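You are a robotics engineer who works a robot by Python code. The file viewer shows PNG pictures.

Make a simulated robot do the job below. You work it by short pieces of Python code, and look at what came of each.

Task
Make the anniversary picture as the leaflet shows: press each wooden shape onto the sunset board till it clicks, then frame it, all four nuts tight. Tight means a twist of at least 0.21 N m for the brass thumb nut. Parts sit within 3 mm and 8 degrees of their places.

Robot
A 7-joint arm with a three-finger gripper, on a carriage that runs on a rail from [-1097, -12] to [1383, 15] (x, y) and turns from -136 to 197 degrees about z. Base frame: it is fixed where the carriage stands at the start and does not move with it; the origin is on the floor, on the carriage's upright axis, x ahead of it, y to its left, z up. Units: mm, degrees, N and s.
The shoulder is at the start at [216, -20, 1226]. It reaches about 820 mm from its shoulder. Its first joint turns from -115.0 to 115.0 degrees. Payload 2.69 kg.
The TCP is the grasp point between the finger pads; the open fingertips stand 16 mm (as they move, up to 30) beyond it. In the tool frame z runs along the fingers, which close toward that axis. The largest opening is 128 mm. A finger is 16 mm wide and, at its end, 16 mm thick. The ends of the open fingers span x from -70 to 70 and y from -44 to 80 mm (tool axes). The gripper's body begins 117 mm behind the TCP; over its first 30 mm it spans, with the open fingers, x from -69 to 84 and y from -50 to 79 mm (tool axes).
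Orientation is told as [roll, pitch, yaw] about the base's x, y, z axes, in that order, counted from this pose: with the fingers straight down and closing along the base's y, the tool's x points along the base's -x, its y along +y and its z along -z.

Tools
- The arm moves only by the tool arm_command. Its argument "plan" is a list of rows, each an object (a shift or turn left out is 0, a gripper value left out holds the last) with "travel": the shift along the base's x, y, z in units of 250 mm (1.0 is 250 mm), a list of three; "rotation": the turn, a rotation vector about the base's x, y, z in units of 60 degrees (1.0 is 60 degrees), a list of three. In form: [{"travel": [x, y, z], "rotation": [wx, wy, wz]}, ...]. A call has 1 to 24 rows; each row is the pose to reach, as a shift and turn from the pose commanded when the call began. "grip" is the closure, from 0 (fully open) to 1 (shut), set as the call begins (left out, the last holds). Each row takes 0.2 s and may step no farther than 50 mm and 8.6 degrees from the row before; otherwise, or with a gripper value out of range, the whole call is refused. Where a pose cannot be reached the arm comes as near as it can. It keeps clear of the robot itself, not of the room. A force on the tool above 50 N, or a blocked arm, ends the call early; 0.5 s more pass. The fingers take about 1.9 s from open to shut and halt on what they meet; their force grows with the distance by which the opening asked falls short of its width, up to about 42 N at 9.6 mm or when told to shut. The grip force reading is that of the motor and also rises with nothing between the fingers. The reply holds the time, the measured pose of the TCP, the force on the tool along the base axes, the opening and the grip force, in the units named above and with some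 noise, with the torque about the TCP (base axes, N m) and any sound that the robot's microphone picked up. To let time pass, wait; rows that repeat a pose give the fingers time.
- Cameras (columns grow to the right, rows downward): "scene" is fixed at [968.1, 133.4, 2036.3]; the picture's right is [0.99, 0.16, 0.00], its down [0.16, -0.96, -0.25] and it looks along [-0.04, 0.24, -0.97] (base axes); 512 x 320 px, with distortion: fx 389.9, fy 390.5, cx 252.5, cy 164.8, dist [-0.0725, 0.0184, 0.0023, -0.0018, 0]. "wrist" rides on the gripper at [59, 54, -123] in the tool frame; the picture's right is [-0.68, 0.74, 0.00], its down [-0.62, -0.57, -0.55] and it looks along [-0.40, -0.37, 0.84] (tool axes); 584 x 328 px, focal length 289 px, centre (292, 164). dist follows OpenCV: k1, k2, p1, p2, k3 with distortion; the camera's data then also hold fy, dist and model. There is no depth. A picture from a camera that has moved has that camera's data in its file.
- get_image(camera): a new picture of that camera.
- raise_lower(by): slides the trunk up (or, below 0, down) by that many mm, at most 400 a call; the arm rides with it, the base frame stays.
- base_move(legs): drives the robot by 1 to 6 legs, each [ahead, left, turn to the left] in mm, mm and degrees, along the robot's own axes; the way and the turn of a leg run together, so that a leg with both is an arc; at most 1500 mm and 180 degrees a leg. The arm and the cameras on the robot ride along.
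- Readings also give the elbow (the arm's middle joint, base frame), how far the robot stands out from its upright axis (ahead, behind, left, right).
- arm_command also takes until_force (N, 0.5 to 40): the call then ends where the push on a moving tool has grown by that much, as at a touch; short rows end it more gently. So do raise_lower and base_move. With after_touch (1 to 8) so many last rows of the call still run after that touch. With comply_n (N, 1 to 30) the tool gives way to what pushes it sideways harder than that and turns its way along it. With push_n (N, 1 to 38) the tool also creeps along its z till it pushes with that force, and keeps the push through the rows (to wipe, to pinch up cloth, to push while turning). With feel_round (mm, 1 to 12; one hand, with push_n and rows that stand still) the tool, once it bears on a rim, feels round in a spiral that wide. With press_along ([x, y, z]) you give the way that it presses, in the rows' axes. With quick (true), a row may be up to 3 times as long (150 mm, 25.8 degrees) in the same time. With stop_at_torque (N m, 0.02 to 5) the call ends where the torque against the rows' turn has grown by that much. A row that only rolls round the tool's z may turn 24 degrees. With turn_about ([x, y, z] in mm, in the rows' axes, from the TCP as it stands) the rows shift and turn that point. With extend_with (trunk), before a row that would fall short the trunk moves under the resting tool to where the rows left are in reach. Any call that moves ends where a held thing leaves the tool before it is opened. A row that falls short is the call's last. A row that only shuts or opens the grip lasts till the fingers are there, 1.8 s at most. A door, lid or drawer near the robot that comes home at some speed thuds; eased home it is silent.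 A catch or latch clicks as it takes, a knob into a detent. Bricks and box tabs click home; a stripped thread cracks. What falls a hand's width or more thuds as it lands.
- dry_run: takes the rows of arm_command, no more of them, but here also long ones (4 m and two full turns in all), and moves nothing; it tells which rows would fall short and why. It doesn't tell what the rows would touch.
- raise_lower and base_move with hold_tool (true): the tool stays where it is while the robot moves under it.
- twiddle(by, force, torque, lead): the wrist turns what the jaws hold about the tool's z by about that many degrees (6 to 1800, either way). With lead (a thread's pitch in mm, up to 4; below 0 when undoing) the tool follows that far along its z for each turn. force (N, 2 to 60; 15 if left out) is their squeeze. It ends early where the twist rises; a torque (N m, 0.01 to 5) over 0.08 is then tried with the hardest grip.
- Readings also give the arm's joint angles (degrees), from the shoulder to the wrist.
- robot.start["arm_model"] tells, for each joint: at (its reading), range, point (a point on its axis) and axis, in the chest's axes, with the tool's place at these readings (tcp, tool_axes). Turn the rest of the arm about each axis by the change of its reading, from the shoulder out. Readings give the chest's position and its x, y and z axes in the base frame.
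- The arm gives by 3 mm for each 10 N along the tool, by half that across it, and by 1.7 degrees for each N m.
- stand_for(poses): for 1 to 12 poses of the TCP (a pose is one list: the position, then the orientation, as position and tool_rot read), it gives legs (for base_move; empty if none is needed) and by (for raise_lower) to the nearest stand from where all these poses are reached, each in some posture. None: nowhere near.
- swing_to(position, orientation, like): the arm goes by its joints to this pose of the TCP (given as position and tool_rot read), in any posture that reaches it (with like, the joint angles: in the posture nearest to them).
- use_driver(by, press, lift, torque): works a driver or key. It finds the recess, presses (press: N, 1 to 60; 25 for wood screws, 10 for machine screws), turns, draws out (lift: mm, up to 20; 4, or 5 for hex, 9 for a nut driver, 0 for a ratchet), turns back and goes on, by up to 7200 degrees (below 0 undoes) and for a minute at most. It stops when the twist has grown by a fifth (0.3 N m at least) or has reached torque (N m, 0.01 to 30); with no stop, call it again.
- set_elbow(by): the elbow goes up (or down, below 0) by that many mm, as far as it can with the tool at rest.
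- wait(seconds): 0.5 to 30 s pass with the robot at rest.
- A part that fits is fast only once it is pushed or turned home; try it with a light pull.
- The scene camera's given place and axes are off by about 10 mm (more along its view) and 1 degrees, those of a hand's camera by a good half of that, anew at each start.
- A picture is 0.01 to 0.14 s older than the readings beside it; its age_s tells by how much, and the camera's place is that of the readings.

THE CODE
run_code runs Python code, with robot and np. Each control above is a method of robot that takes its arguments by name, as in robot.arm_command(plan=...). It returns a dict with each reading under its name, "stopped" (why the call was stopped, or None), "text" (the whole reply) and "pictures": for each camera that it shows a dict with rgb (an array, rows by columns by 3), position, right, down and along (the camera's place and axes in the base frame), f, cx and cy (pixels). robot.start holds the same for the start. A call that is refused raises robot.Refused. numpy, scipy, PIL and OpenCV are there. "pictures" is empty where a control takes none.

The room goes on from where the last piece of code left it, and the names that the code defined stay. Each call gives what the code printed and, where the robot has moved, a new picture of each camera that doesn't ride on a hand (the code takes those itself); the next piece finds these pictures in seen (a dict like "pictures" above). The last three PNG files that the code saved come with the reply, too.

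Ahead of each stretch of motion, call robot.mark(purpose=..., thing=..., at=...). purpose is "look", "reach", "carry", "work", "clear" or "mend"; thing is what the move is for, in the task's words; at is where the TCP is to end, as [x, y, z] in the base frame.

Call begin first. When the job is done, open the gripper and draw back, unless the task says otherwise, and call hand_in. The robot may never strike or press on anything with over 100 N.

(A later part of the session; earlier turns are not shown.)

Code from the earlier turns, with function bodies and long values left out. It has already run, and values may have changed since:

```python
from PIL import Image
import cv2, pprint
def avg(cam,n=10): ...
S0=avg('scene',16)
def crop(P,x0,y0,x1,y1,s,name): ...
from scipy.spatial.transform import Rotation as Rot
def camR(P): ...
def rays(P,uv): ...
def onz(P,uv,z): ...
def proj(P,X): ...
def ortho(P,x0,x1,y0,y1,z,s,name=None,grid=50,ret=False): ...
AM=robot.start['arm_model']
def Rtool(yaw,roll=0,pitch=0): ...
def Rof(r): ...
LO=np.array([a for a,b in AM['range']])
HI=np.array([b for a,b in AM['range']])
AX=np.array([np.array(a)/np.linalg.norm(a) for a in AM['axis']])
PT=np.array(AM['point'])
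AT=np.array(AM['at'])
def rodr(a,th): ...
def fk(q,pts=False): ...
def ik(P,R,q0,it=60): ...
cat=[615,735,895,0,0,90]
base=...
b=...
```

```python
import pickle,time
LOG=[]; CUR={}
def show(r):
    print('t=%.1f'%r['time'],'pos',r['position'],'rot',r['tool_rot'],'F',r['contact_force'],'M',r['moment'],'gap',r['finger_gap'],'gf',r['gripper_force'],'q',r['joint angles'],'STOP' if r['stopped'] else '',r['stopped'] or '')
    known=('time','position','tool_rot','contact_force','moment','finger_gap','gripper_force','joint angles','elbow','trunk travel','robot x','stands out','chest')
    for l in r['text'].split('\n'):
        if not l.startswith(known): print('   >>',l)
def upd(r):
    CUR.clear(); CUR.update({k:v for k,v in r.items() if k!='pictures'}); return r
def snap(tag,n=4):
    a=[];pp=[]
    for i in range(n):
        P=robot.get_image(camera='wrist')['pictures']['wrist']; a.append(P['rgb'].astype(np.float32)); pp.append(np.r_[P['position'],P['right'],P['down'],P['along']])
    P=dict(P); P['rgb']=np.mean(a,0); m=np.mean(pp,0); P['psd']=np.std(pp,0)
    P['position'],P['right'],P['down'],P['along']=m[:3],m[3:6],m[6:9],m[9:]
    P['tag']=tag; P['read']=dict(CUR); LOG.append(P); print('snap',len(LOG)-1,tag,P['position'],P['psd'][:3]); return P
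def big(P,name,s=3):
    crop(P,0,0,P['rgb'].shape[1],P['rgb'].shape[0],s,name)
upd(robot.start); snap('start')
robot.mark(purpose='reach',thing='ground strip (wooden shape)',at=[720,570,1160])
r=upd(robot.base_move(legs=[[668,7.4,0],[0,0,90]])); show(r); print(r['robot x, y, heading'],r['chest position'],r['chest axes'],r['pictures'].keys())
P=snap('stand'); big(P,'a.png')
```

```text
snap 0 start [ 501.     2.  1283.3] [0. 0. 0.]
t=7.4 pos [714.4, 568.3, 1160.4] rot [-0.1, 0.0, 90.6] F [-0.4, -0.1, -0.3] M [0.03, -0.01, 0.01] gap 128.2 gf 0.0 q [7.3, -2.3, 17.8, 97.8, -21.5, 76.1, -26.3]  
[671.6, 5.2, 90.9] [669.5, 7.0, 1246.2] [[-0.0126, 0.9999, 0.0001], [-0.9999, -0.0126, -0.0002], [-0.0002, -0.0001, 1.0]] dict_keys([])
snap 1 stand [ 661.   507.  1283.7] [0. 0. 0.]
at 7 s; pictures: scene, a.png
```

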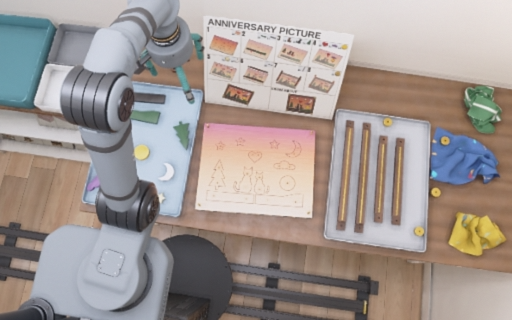

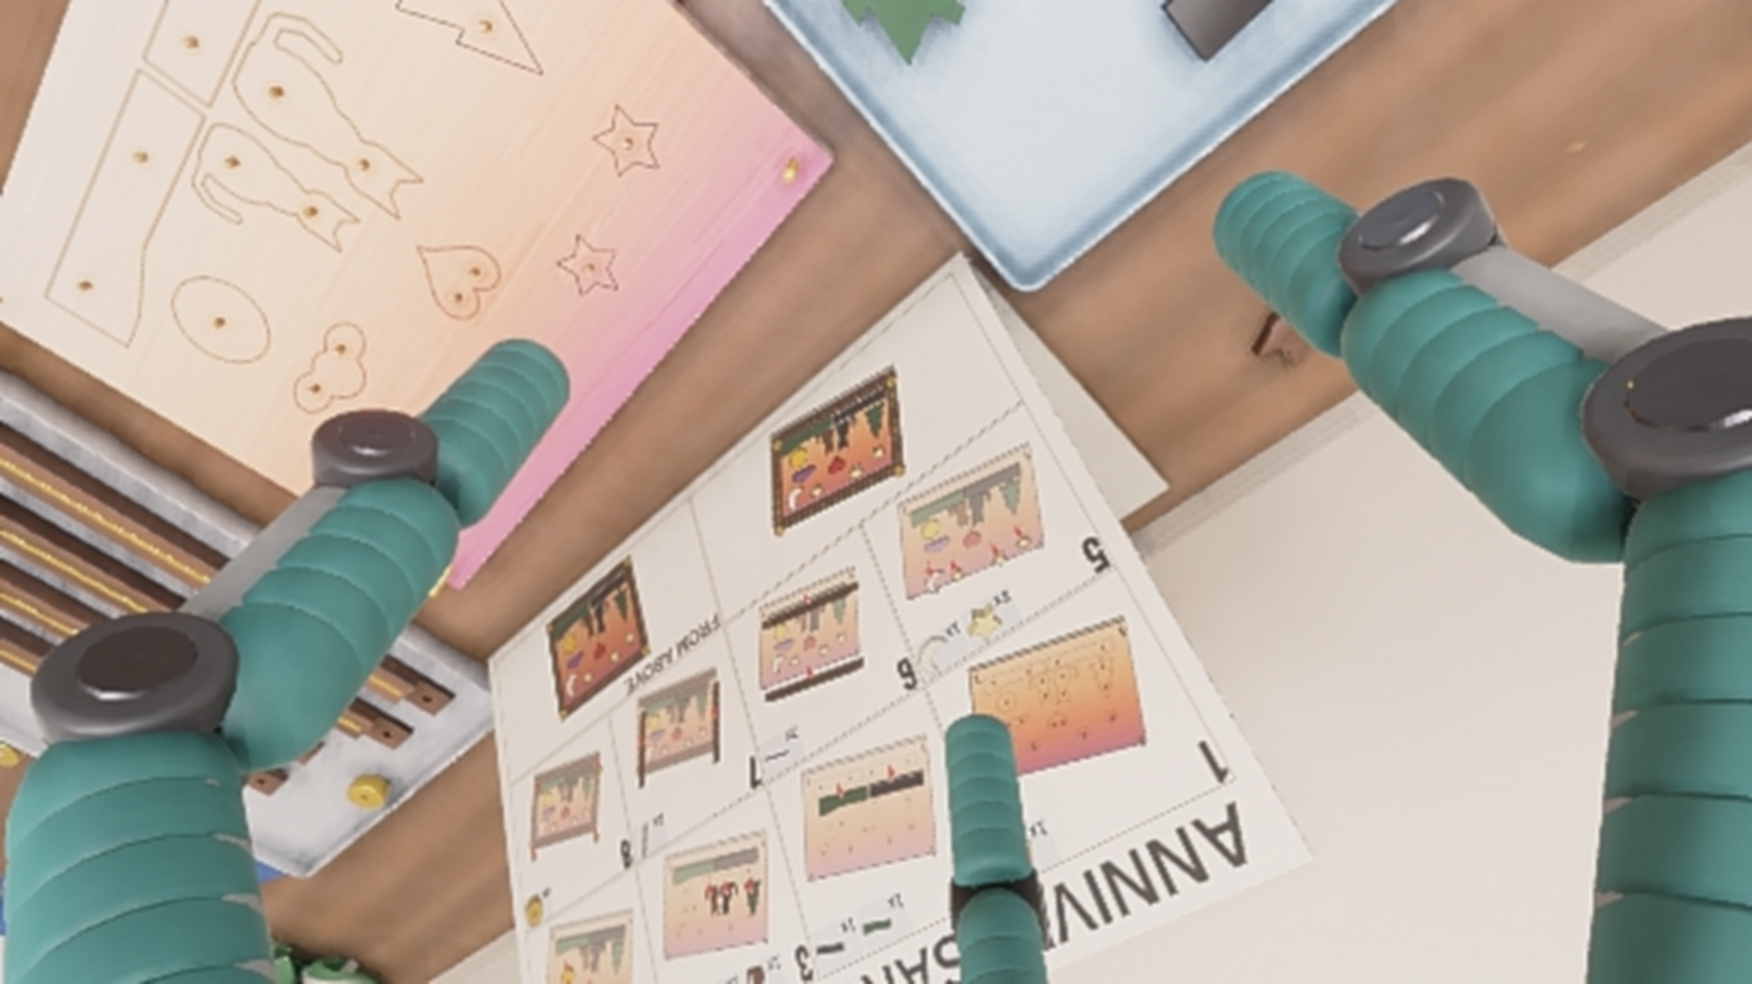

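```python
P=LOG[1]
def tri(obs):
    A=np.zeros((3,3)); b=np.zeros(3)
    for P,uv in obs:
        v=rays(P,uv)[0]; M=np.eye(3)-np.outer(v,v); A+=M; b+=M@P['position']
    X=np.linalg.solve(A,b)
    return X,[np.round(proj(P,X)[0]-uv,1) for P,uv in obs]
c3=lambda x,y:((x+.5)/3-.5,(y+.5)/3-.5)
cb=lambda x,y:(185+(x+.5)/10-.5,115+(y+.5)/10-.5)
for a,b in (((832,158),(198,80)),((628,143),(352,312)),((220,322),(1024,682)),((85,286),(1105,868)),((364,164),(621,586)),((458,590),(1302,156))):
    print(tri([(P,c3(*a)),(S0,cb(*b))]))
print('leaflet',tri([(P,c3(962,253)),(S0,(205,102))]),tri([(P,c3(1312,858)),(S0,(203.5,16))]))
# leaflet rectification
A0=np.array([734,609,870.]);A1=np.array([1148,616,870.]);T0=np.array([728,762,1110.])
A0=onz(P,c3(962,253),870)[0];A1=onz(P,c3(489,660),870)[0];T0=onz(P,c3(1312,858),1110)[0];print(A0,A1,T0)
u=np.linspace(-.02,1.02,1500);v=np.linspace(1.02,-.02,1050);U,V=np.meshgrid(u,v)
pts=A0+U.ravel()[:,None]*(A1-A0)+V.ravel()[:,None]*(T0-A0)
uv=proj(P,pts).astype(np.float32)
o=cv2.remap(P['rgb'],uv[:,0].reshape(U.shape),uv[:,1].reshape(U.shape),cv2.INTER_CUBIC)
Image.fromarray(np.clip(o,0,255).astype(np.uint8)).save('a.png')
ortho(P,550,1150,250,850,880,2.2,'b.png')
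```

```text
(array([740.99, 559.77, 827.85]), [array([-0.9, -4.4]), array([ 1.2, -1.5])])
(array([807.79, 487.03, 836.67]), [array([-1.2, -5.1]), array([ 1.5, -1.6])])
(array([1037.23,  399.82,  847.11]), [array([-2. , -4.1]), array([ 1.3, -1.7])])
(array([1069.85,  344.86,  847.98]), [array([-1.9, -3.7]), array([ 1.2, -1.4])])
(array([908.22, 409.03, 844.98]), [array([-1.4, -4.3]), array([ 1.3, -1.3])])
(array([1099.96,  586.75,  850.01]), [array([-2.2, -3.4]), array([ 0.8, -2.2])])
leaflet (array([725.17, 641.32, 814.18]), [array([-2.2, -5.4]), array([ 1.1, -2.5])]) (array([ 725.23,  758.24, 1126.13]), [array([-10.2,  -3.5]), array([-2.1, -2.4])])
[720.1  633.53 870.  ] [1119.83  637.33  870.  ] [ 726.97  795.89 1110.  ]
at 7 s; pictures: a.png, b.png
```

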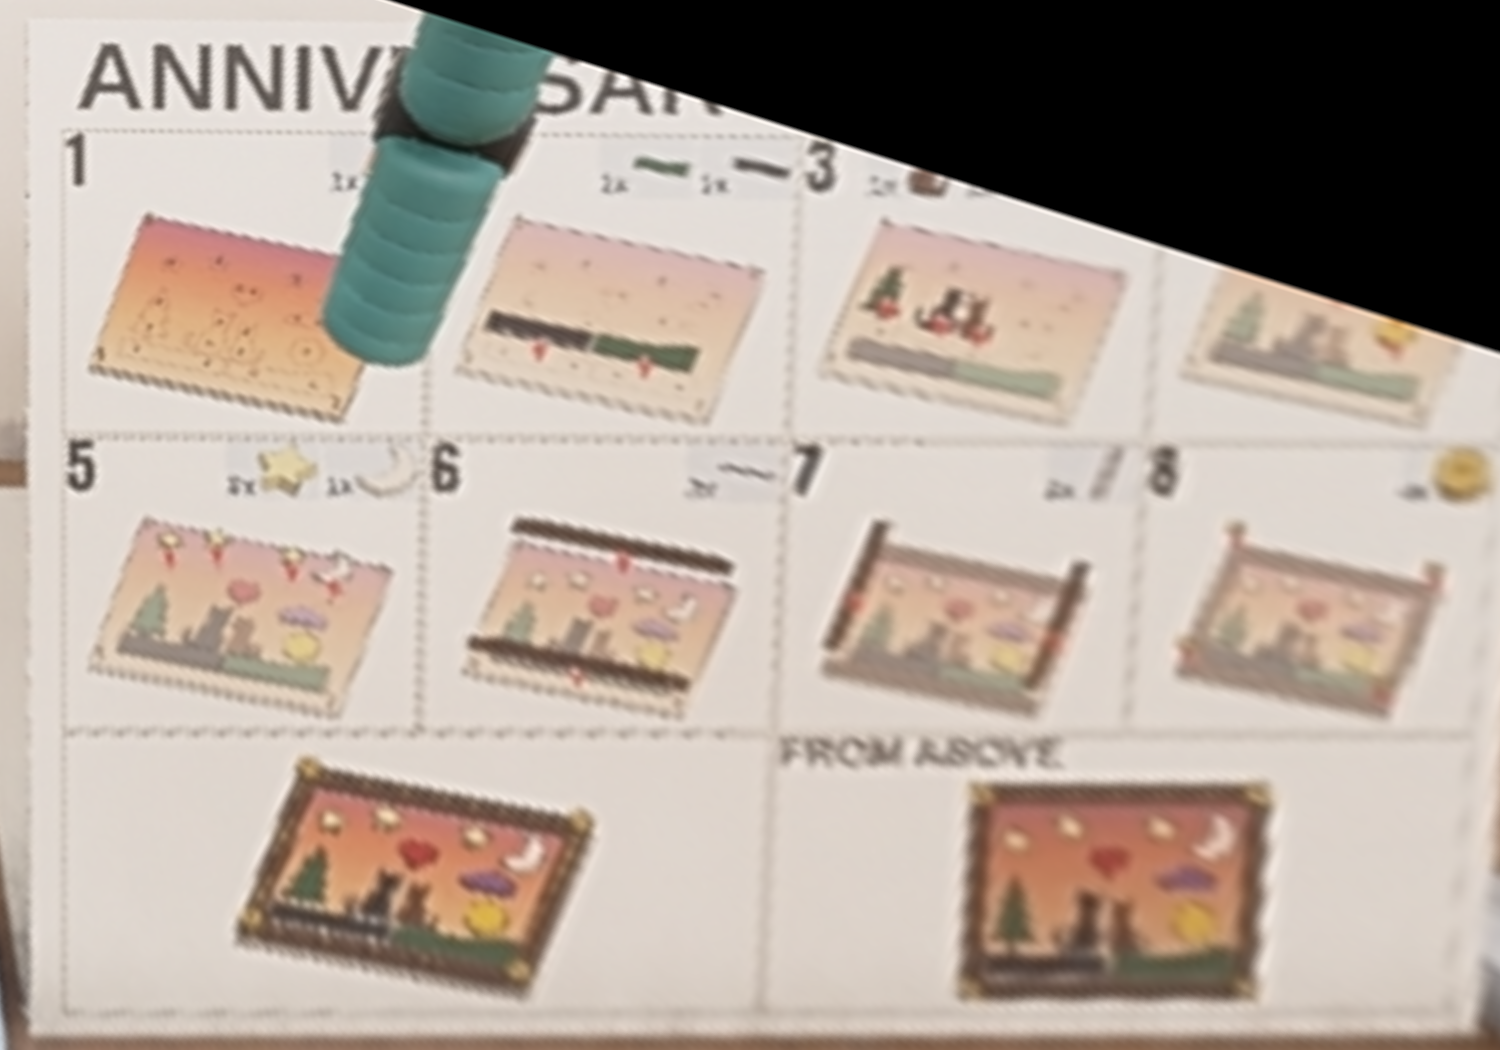

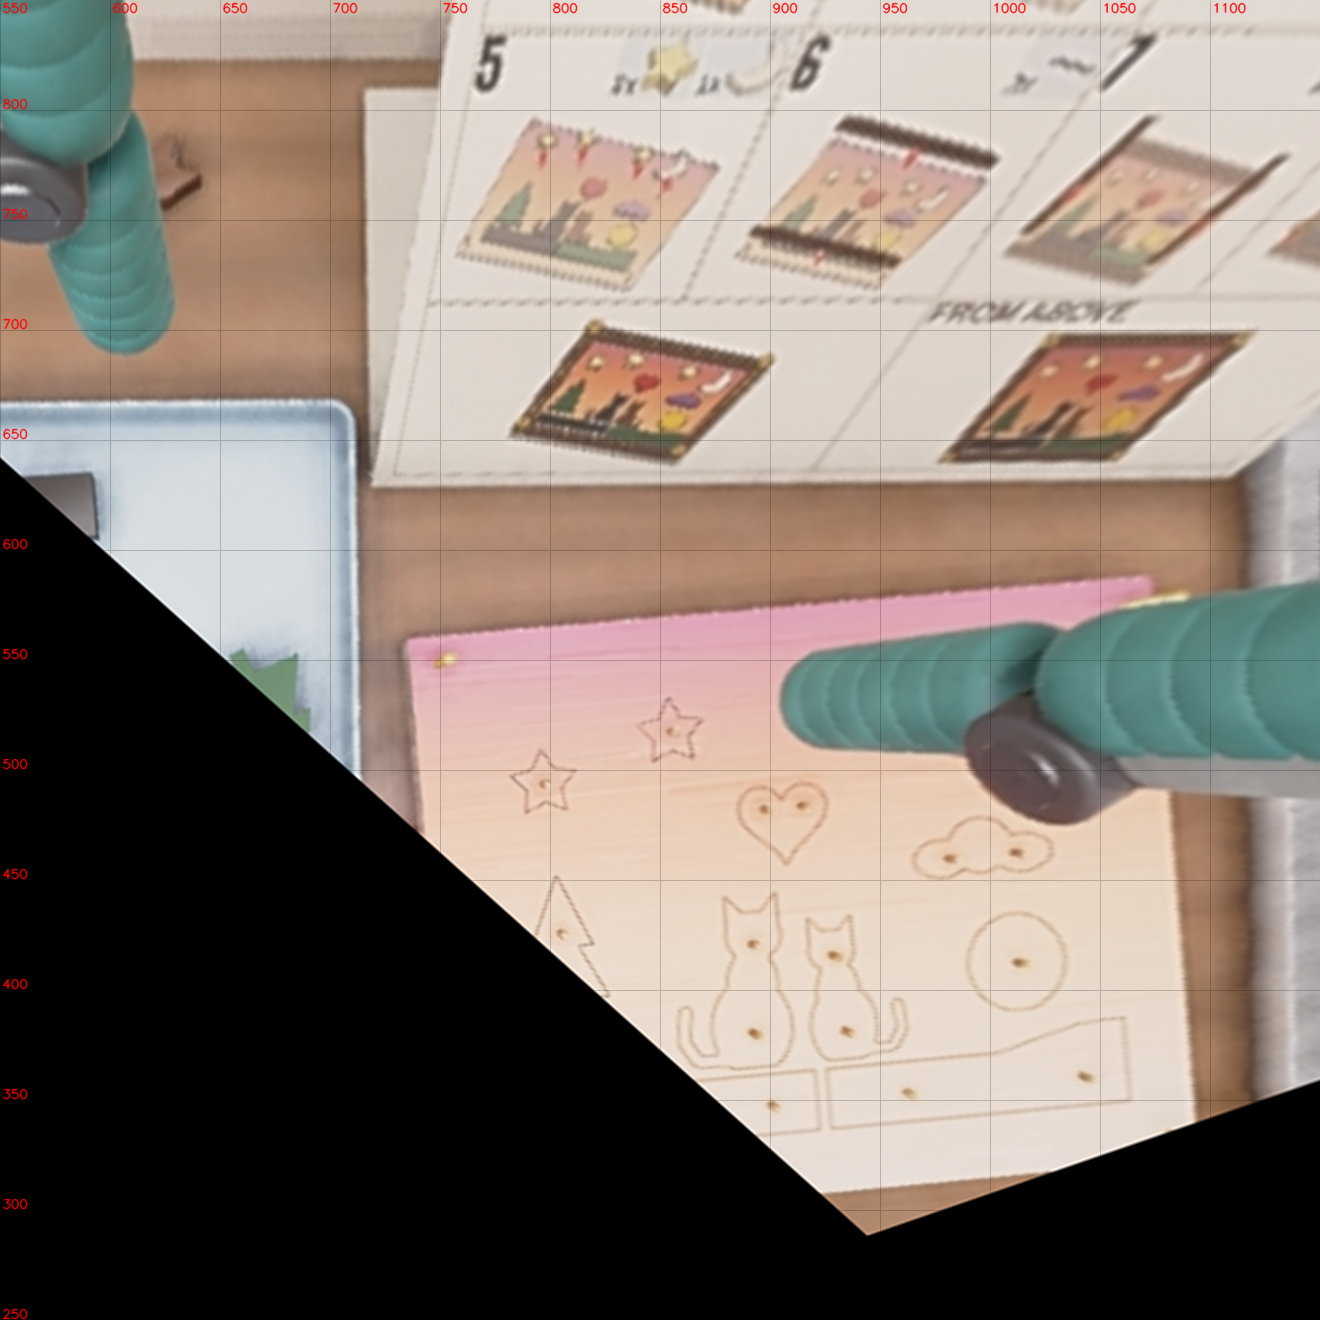

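```python
for i in range(3):
    r=robot.wait(seconds=0.5); P=robot.get_image(camera='wrist')['pictures']['wrist']
    print(r['position'],r['tool_rot'],r['joint angles'],r['chest position'],r['robot x, y, heading'],P['position'],np.round(P['along'],4).tolist(),np.round(P['right'],4).tolist(), Rof(r).T@(P['position']-r['position']))
upd(r)
print(r['text'])
```

```text
[713.7, 568.7, 1160.1] [0.0, 0.1, 90.6] [7.4, -2.3, 17.8, 97.8, -21.4, 76.0, -26.4] [669.6, 7.0, 1246.2] [671.6, 5.1, 90.9] [ 661.1  507.5 1283.8] [0.3676, 0.4079, -0.8358] [-0.744, 0.6682, -0.0012] [  60.86   53.24 -123.59]
[713.6, 568.8, 1160.1] [0.0, 0.1, 90.8] [7.4, -2.3, 17.8, 97.8, -21.4, 76.1, -26.4] [669.7, 7.0, 1246.2] [671.6, 5.2, 90.9] [ 661.1  507.5 1283.8] [0.3675, 0.4079, -0.8358] [-0.7441, 0.668, -0.0012] [  60.78   53.35 -123.59]
[713.6, 568.8, 1160.1] [0.0, 0.1, 90.8] [7.4, -2.3, 17.8, 97.8, -21.4, 76.1, -26.4] [669.7, 7.1, 1246.2] [671.6, 5.2, 90.9] [ 661.1  507.5 1283.8] [0.3675, 0.4079, -0.8358] [-0.7442, 0.668, -0.0013] [  60.78   53.35 -123.59]
time: 8.9
position: [713.6, 568.8, 1160.1]
tool_rot: [0.0, 0.1, 90.8]
contact_force: [-0.9, 0.2, 0.2]
mean force: [-0.31, 0.02, 0.03]
moment: [0.0, -0.02, 0.0]
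finger_gap: 128.2
gripper_force: 0.1
joint angles: [7.4, -2.3, 17.8, 97.8, -21.4, 76.1, -26.4]
elbow: [698.5, 342.0, 1508.6]
trunk travel left (down, up): [-863.0, 127.0]
robot x, y, heading: [671.6, 5.2, 90.9]
stands out: [641.0, 218.0, 1977.0, 923.0]
chest position: [669.7, 7.1, 1246.2]
chest axes: [[-0.0116, 0.9999, 0.0], [-0.9999, -0.0116, 0.0], [0.0, 0.0, 1.0]]
at 9 s; pictures: scene
```

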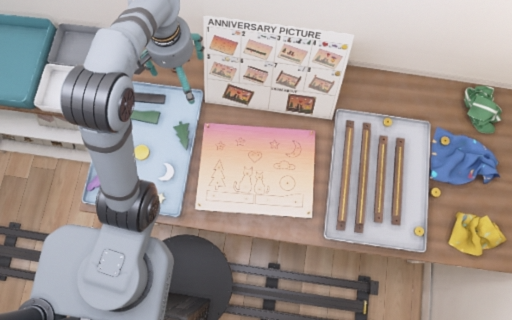

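```python
def pos(): return np.array(CUR['position'],float)
def yawnow(): return CUR['tool_rot'][2]
def wrap(a): return (a+180)%360-180
def chaikin(pts,rad):
    pts=[np.array(p,float) for p in pts]; out=[pts[0]]
    for i in range(1,len(pts)-1):
        a,b,c=pts[i-1],pts[i],pts[i+1]; la,lc=np.linalg.norm(a-b),np.linalg.norm(c-b)
        if la<1e-6 or lc<1e-6: continue
        p0=b+(a-b)/la*min(rad,la*.5); p2=b+(c-b)/lc*min(rad,lc*.5)
        for t in np.linspace(0,1,12): out.append((1-t)**2*p0+2*t*(1-t)*b+t*t*p2)
    out.append(pts[-1]); return np.array(out)
def mkplan(wps,dyaw=0,step=40,rstep=8.0,rad=40,rot_span=(0,1),level=True,nmin=2,Rt=None,hold=0):
    p0=pos(); path=chaikin([p0]+list(wps),rad)
    s=np.r_[0,np.cumsum(np.linalg.norm(np.diff(path,axis=0),axis=1))]; L=max(s[-1],1e-6)
    R0=Rof(CUR)
    if Rt is not None: corr=Rot.from_matrix(Rot.from_euler('z',-dyaw,degrees=True).as_matrix()@Rt@R0.T).as_rotvec()
    elif level: corr=Rot.from_matrix(Rtool(yawnow())@R0.T).as_rotvec()
    else: corr=np.zeros(3)
    ang=abs(dyaw)+np.degrees(np.linalg.norm(corr))
    u=np.linspace(0,1,401); w=np.clip((u-rot_span[0])/(rot_span[1]-rot_span[0]),0,1)
    cost=np.r_[0,np.cumsum(np.maximum(np.diff(u)*L/step,np.diff(w)*ang/rstep))]
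    C=cost[-1]
    for n in range(max(nmin,int(np.ceil(C))),80):
        v=np.ones(n)
        if n>=6: v[0]=v[-1]=.4; v[1]=v[-2]=.8
        elif n>=3: v[0]=v[-1]=.6
        if C/v.sum()<=1.0: break
    cc=np.cumsum(v)/v.sum()*C
    uu=np.interp(cc,cost,u) if C>1e-9 else np.ones(n)
    rows=[]
    for x in uu:
        p=np.array([np.interp(x*L,s,path[:,k]) for k in range(3)]); ww=np.interp(x,u,w)
        rv=(Rot.from_euler('z',dyaw*ww,degrees=True)*Rot.from_rotvec(corr*ww)).as_rotvec()
        rows.append({'travel':((p-p0)/250).tolist(),'rotation':(np.degrees(rv)/60).tolist()})
    rows+= [rows[-1]]*hold
    return rows
def go(wps,dyaw=0,grip=None,dry=False,kw={},**k):
    rows=mkplan(wps,dyaw,**k)
    if dry:
        print(len(rows),robot.dry_run(plan=rows[-24:])['text']); return
    assert len(rows)<=24,len(rows)
    a=dict(plan=rows,**kw)
    if grip is not None: a['grip']=float(grip)
    r=upd(robot.arm_command(**a)); show(r); return r
go([[535,560,1000]],120-yawnow(),dry=True)
robot.mark(purpose='reach',thing='black ground strip',at=[525,618,890])
r=go([[535,560,1000]],120-yawnow(),grip=0.55)
print(r['pictures'].keys())
P=snap('over strips'); big(P,'a.png'); ortho(P,380,780,450,850,865,3,'b.png')
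```

```text
8 every row is in reach
t=11.0 pos [535.4, 558.9, 1000.2] rot [0.2, 0.1, 119.9] F [-0.4, 0.3, -0.6] M [0.02, -0.02, -0.01] gap 57.6 gf 0.0 q [-6.5, -11.5, 36.5, 110.5, -9.7, 38.4, -21.1]  
   >> joints allow a turn about the tool's z of: [210.0, -160.0]
dict_keys([])
snap 2 over strips [ 519.2  480.1 1123.6] [0. 0. 0.]
at 11 s; pictures: scene, a.png, b.png
```

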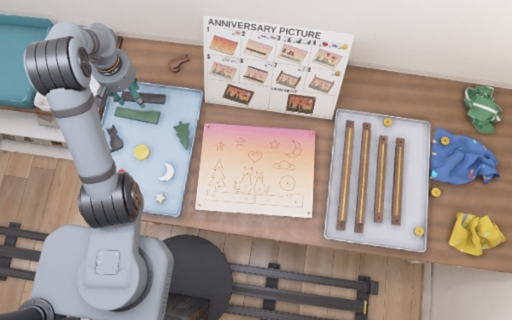

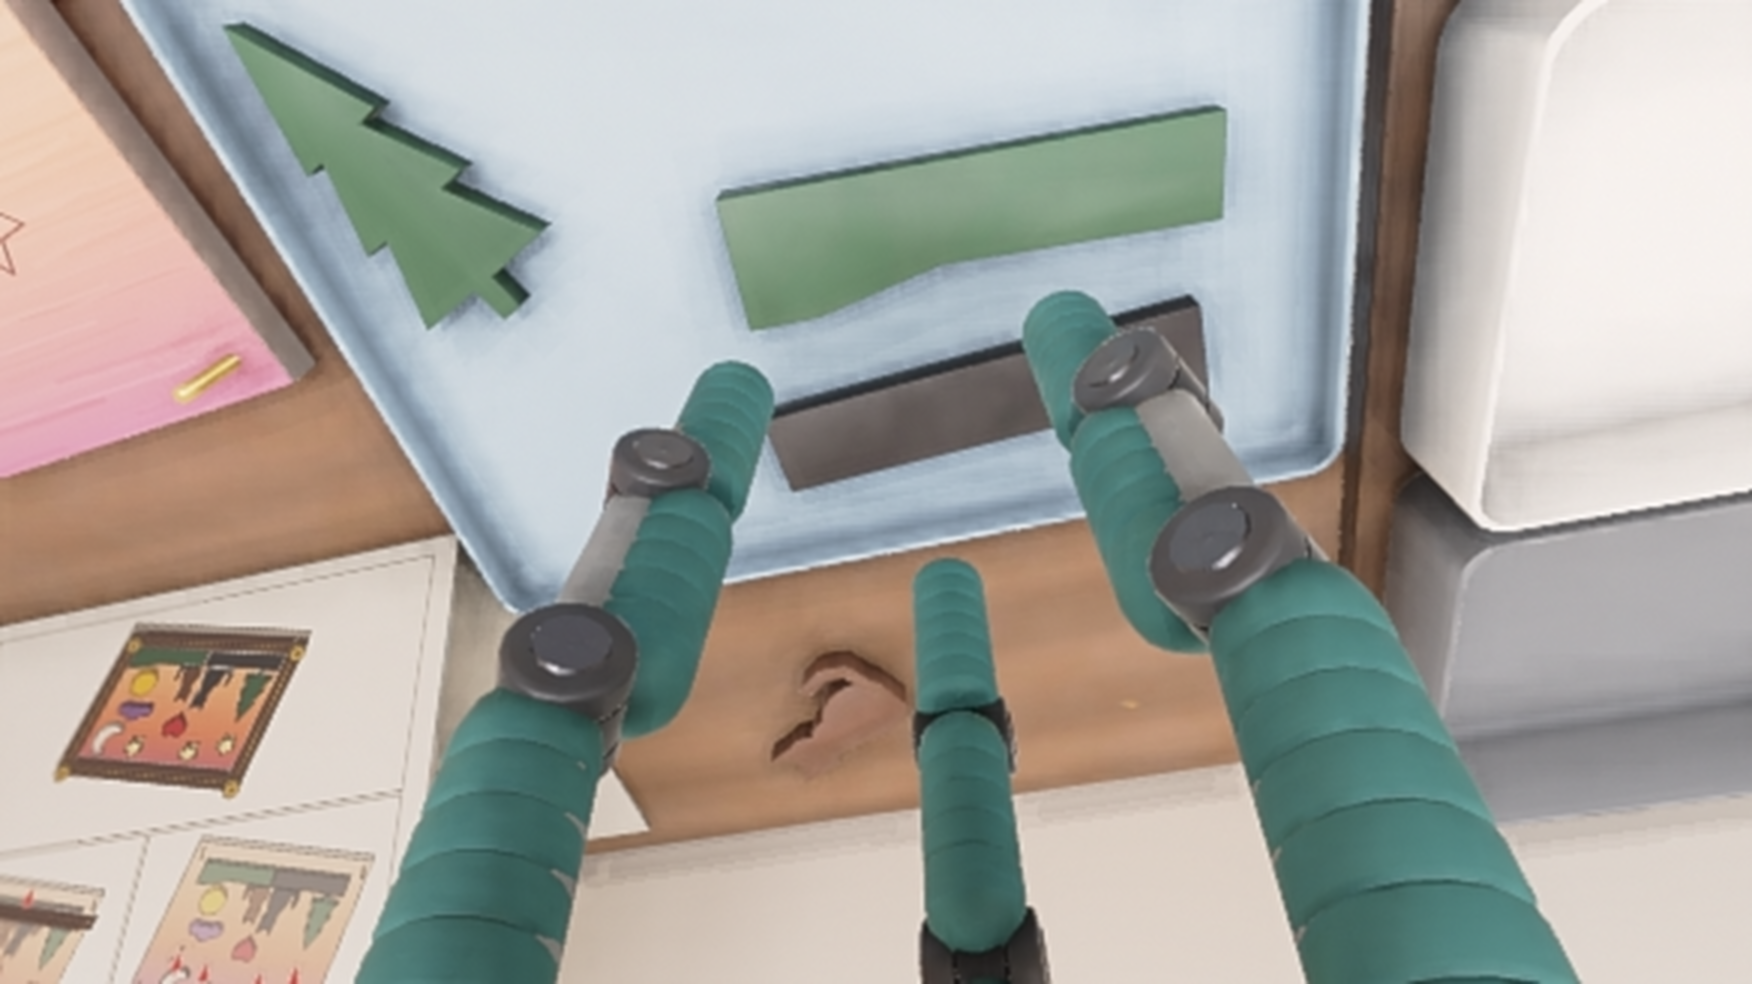

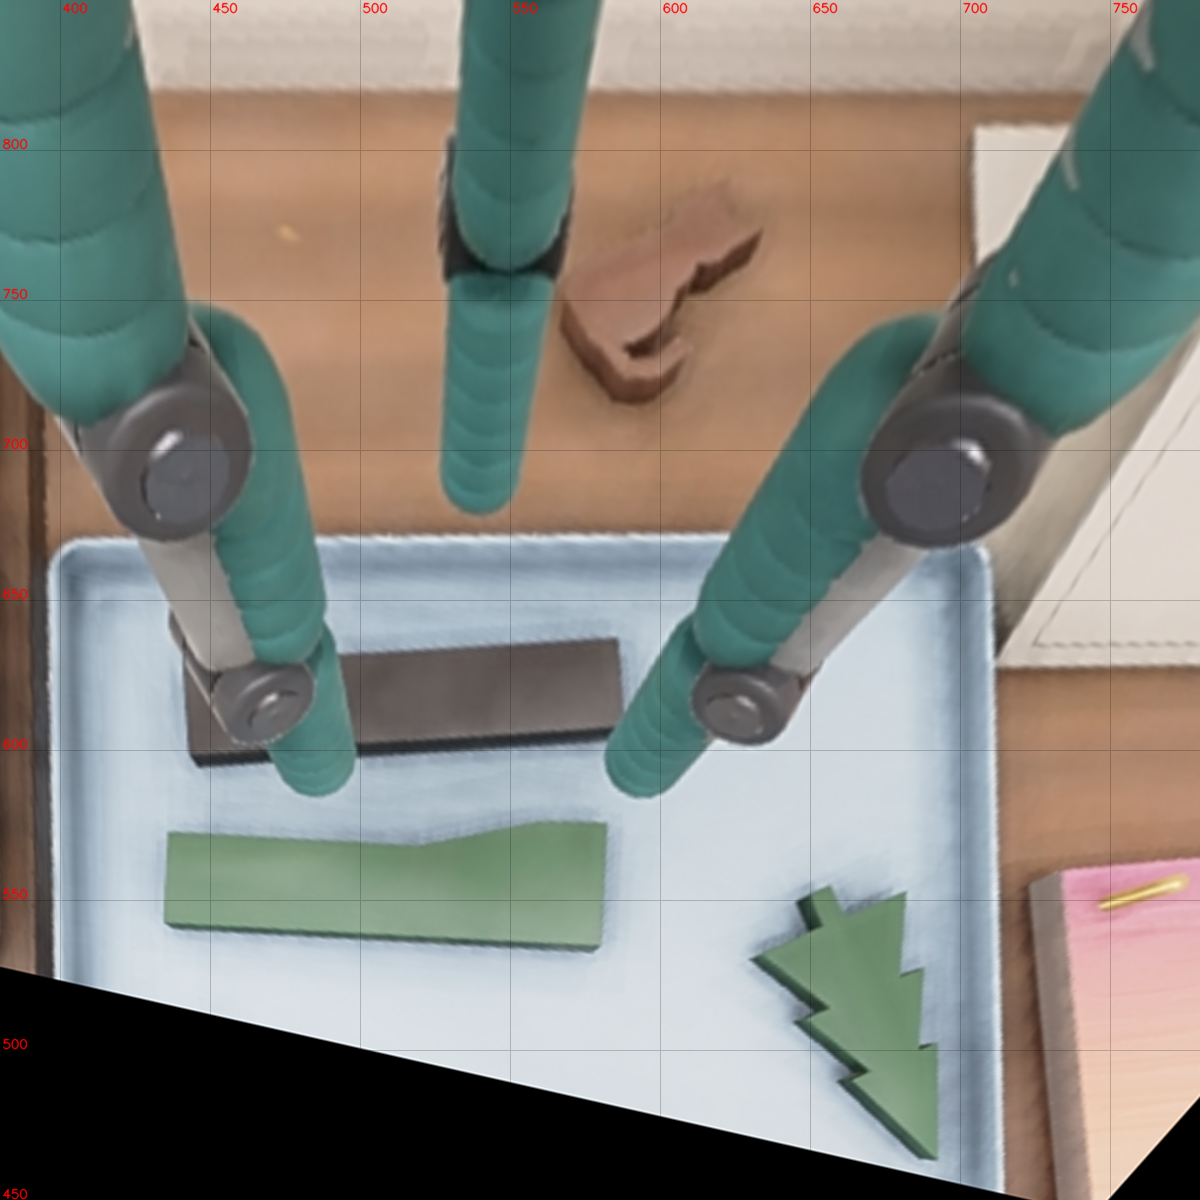

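```python
def tiles(items,name,half=14,s=10,cols=6):
    T=[]
    for P,uv,*ex in items:
        im=P['rgb'].astype(np.float32); n=2*half*s
        g=(np.arange(n)-n/2+.5)/s
        X,Y=np.meshgrid(g+uv[0],g+uv[1])
        t=np.clip(cv2.remap(im,X.astype(np.float32),Y.astype(np.float32),cv2.INTER_LANCZOS4),0,255).astype(np.uint8)
        c=n//2
        for a,b in (((c-14,c),(c-5,c)),((c+5,c),(c+14,c)),((c,c-14),(c,c-5)),((c,c+5),(c,c+14))): cv2.line(t,a,b,(255,0,0),1)
        cv2.putText(t,'%s %.1f,%.1f'%(ex[0] if ex else '',uv[0],uv[1]),(3,12),0,.4,(255,0,255),1,cv2.LINE_AA)
        cv2.rectangle(t,(0,0),(n-1,n-1),(0,0,0),1)
        T.append(t)
    while len(T)%cols: T.append(np.zeros_like(T[0]))
    Image.fromarray(np.vstack([np.hstack(T[i:i+cols]) for i in range(0,len(T),cols)])).save(name)
M={'bTL':{1:c3(832,158),2:c3(295,381)},'leaf':{1:c3(962,253),2:c3(455,535)},'tree1':{1:c3(910,66),2:c3(428,330)},'trunk':{1:c3(957,22),2:c3(503,319)},
'bs':{1:c3(1207,59),2:c3(793,490)},'speck':{1:c3(1577,147),2:c3(1130,704)},'lbase':{1:c3(1167,487),2:c3(651,829)},'ear':{1:c3(1255,350),2:c3(773,757)},'star':{1:c3(620,103),2:c3(25,224)}}
tiles([(LOG[i],uv,k) for k,d in M.items() for i,uv in d.items()],'a.png')
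for k,d in M.items(): print(k,tri([(LOG[i],uv) for i,uv in d.items()]))
tiles([(LOG[1],c3(510,400)),(LOG[1],c3(1280,240)),(LOG[1],c3(980,770)),(LOG[2],c3(725,410)),(LOG[2],c3(1070,340)),(LOG[2],c3(950,610))],'b.png',half=35,s=7,cols=3)
```

```text
bTL (array([738.72, 561.58, 858.34]), [array([0.1, 0.1]), array([-0.2, -0.2])])
leaf (array([723.53, 638.87, 848.97]), [array([-0.7, -0.3]), array([0.7, 0.7])])
tree1 (array([686.41, 555.81, 857.36]), [array([-0.3, -0.2]), array([0.4, 0.5])])
trunk (array([659.86, 556.61, 859.38]), [array([0., 0.]), array([-0., -0.])])
bs (array([586.95, 641.46, 858.04]), [array([-0.2, -0.1]), array([0.2, 0.2])])
speck (array([471.15, 799.63, 841.46]), [array([-0.5,  0. ]), array([0.4, 0.3])])
lbase (array([722.01, 839.43, 839.47]), [array([0.2, 0. ]), array([-0.1, -0.1])])
ear (array([638.44, 785.79, 851.67]), [array([0.2, 0. ]), array([-0.2, -0.2])])
star (array([792.57, 488.41, 856.63]), [array([5.8, 4.1]), array([-9.4, -8.6])])
at 11 s; pictures: a.png, b.png
```

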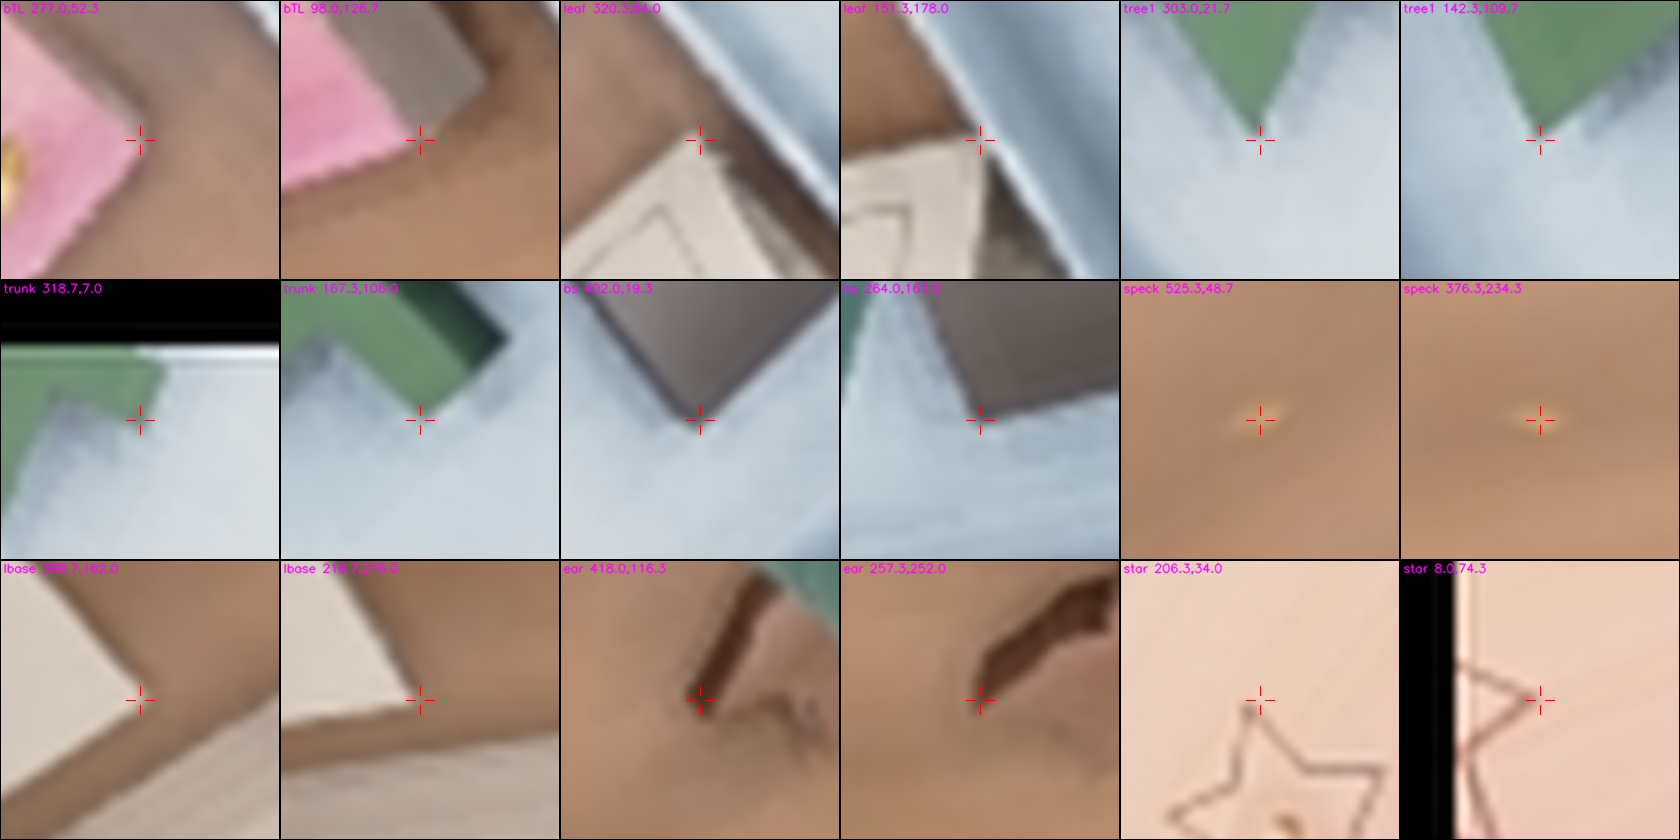

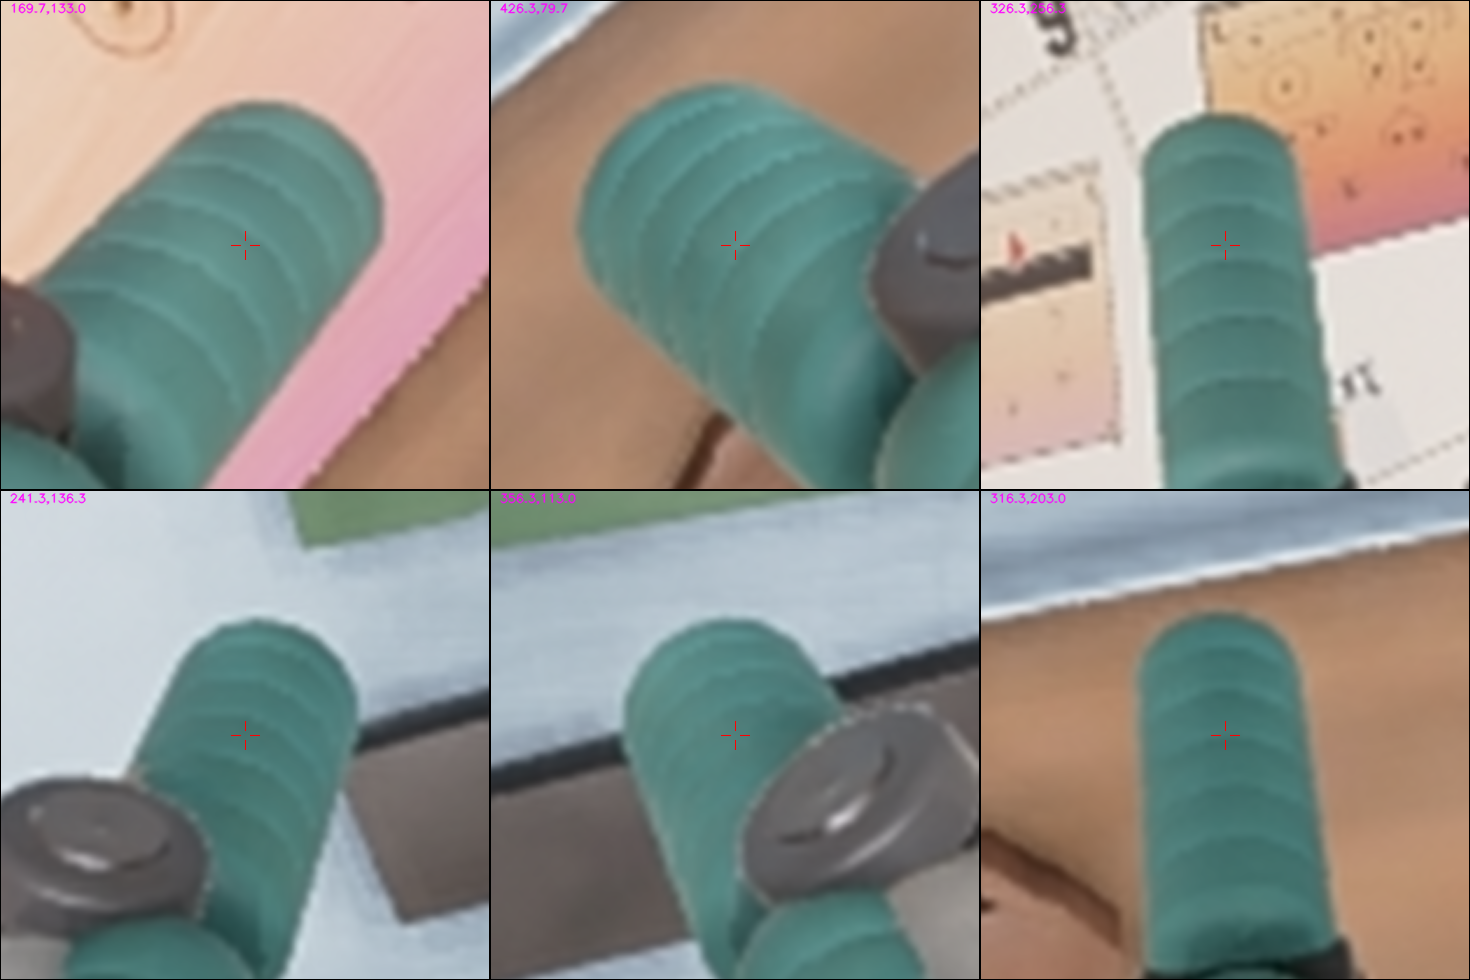

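```python
from scipy.ndimage import map_coordinates, gaussian_filter
Rm=Rot.from_matrix([Rof(P['read']).T@camR(P) for P in LOG]).mean().as_matrix()
pm=np.mean([Rof(P['read']).T@(P['position']-P['read']['position']) for P in LOG],0)
print(Rm,pm)
def toolpose(P):
    R=camR(P)@Rm.T; return np.array(P['position'])-R@pm,R
CAL=np.zeros(7)
def incam(cal=None):
    cal=CAL if cal is None else cal
    return pm+cal[:3], Rm@Rot.from_rotvec(np.radians(cal[3:6])).as_matrix()
def cam(P,cal=None,frame='base'):
    cal=CAL if cal is None else cal
    if isinstance(P,(int,np.integer)): P=LOG[P]
    p,R=incam(cal)
    if frame=='base':
        t,Rt=toolpose(P); p=t+Rt@p; R=Rt@R
    return dict(rgb=P['rgb'],position=p,right=R[:,0],down=R[:,1],along=R[:,2],f=P['f']*(1+cal[6]/100),cx=P['cx']-.5,cy=P['cy']-.5)
FA=np.radians([90,210,330])
def fcent(gap,rho=8): return np.c_[np.cos(FA),np.sin(FA)]*(gap/2+rho)
def sdf_f(X,c,zt,rho,e):
    r=np.hypot(X[...,0]-c[0],X[...,1]-c[1])-(rho-e); z=X[...,2]-(zt-e)
    return np.hypot(np.maximum(r,0),np.maximum(z,0))+np.minimum(np.maximum(r,z),0)-e
def raydist(C,uv,c,zt,rho,e):
    v=rays(C,uv); zz=np.linspace(zt-30,zt+1,125)
    X=C['position']+v[:,None,:]*((zz[None,:]-C['position'][2])/v[:,2:3])[...,None]
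    return sdf_f(X,c,zt,rho,e).min(1)
def fsil(C,c,zt,rho,e,L=18):
    a=np.linspace(0,2*np.pi,60,endpoint=False); pts=[]
    for ph in np.linspace(0,np.pi/2,7):
        r=rho-e+e*np.cos(ph); pts.append(np.c_[c[0]+r*np.cos(a),c[1]+r*np.sin(a),np.full(60,zt-e+e*np.sin(ph))])
    top=np.c_[c[0]+rho*np.cos(a),c[1]+rho*np.sin(a),np.full(60,zt-L)]
    uv=proj(C,np.vstack(pts+[top])).astype(np.float32); idx=cv2.convexHull(uv,returnPoints=False).ravel()
    out=[];nn=[]; cen=uv.mean(0); nt=len(uv)-60
    for i,j in zip(idx,np.roll(idx,-1)):
        if i>=nt and j>=nt: continue
        d=uv[j]-uv[i]; l=np.linalg.norm(d); n=np.array([d[1],-d[0]])/l
        if n@(uv[i]-cen)<0: n=-n
        for t in (np.arange(max(1,int(l/1.5)))+.5)/max(1,int(l/1.5)): out.append(uv[i]+t*d); nn.append(n)
    return np.array(out),np.array(nn)
def sample(im,uv):
    return np.stack([map_coordinates(im[...,k],[uv[...,1],uv[...,0]],order=1,mode='nearest') for k in range(3)],-1)
def fedges(i,cal,zt,rho,e,w=8):
    C=cam(i,cal,'tool'); gap=LOG[i]['read']['finger_gap']; E=[]
    im=C['rgb']; 
    for c in fcent(gap):
        s,n=fsil(C,c,zt,rho,e); t=np.arange(-w,w+.01,.25)
        col=sample(im,s[:,None]+n[:,None]*t[None,:,None]); q=(col[...,1]-col[...,0])/(col.sum(-1)+1)*3
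        pts=[]
        for k in range(len(s)):
            g=q[k]; ins=g>.25
            if not ins[0] or ins[-1]: continue
            j=np.argmin(ins)
            if j<7 or j>len(t)-9: continue
            a=col[k,j-7]; b=col[k,j+7]
            if np.linalg.norm(a-b)<35: continue
            f=(col[k,j-7:j+8]-a)@(b-a)/((b-a)@(b-a)); m=np.argmax(f>.5)
            tt=t[j-7+m-1]+.25*(.5-f[m-1])/(f[m]-f[m-1]); pts.append(s[k]+n[k]*tt)
        E.append(np.array(pts).reshape(-1,2))
    return E
def drawpts(P,sets,name,s=3,box=None):
    x0,y0,x1,y1=box or (0,0,584,328)
    o=np.clip(cv2.resize(P['rgb'][y0:y1,x0:x1].astype(np.float32),None,fx=s,fy=s,interpolation=cv2.INTER_LANCZOS4),0,255).astype(np.uint8)
    for pts,colr in sets:
        for u,v in pts: cv2.circle(o,(int(round(((u-x0+.5)*s-.5)*16)),int(round(((v-y0+.5)*s-.5)*16))),16,colr,-1,cv2.LINE_AA,4)
    Image.fromarray(o).save(name)
for i,zt,nm in ((1,16,'a.png'),(2,28,'b.png')):
    C=cam(i,None,'tool'); E=fedges(i,CAL,zt,8,4,12)
    drawpts(C,[(np.vstack([fsil(C,c,zt,8,4)[0] for c in fcent(LOG[i]['read']['finger_gap'])]),(255,0,0)),(np.vstack(E),(255,255,0))],nm)
```

```text
[[-0.68 -0.62 -0.4 ]
 [ 0.74 -0.57 -0.37]
 [ 0.   -0.55  0.84]] [  60.62   53.76 -123.44]
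at 11 s; pictures: a.png, b.png
```

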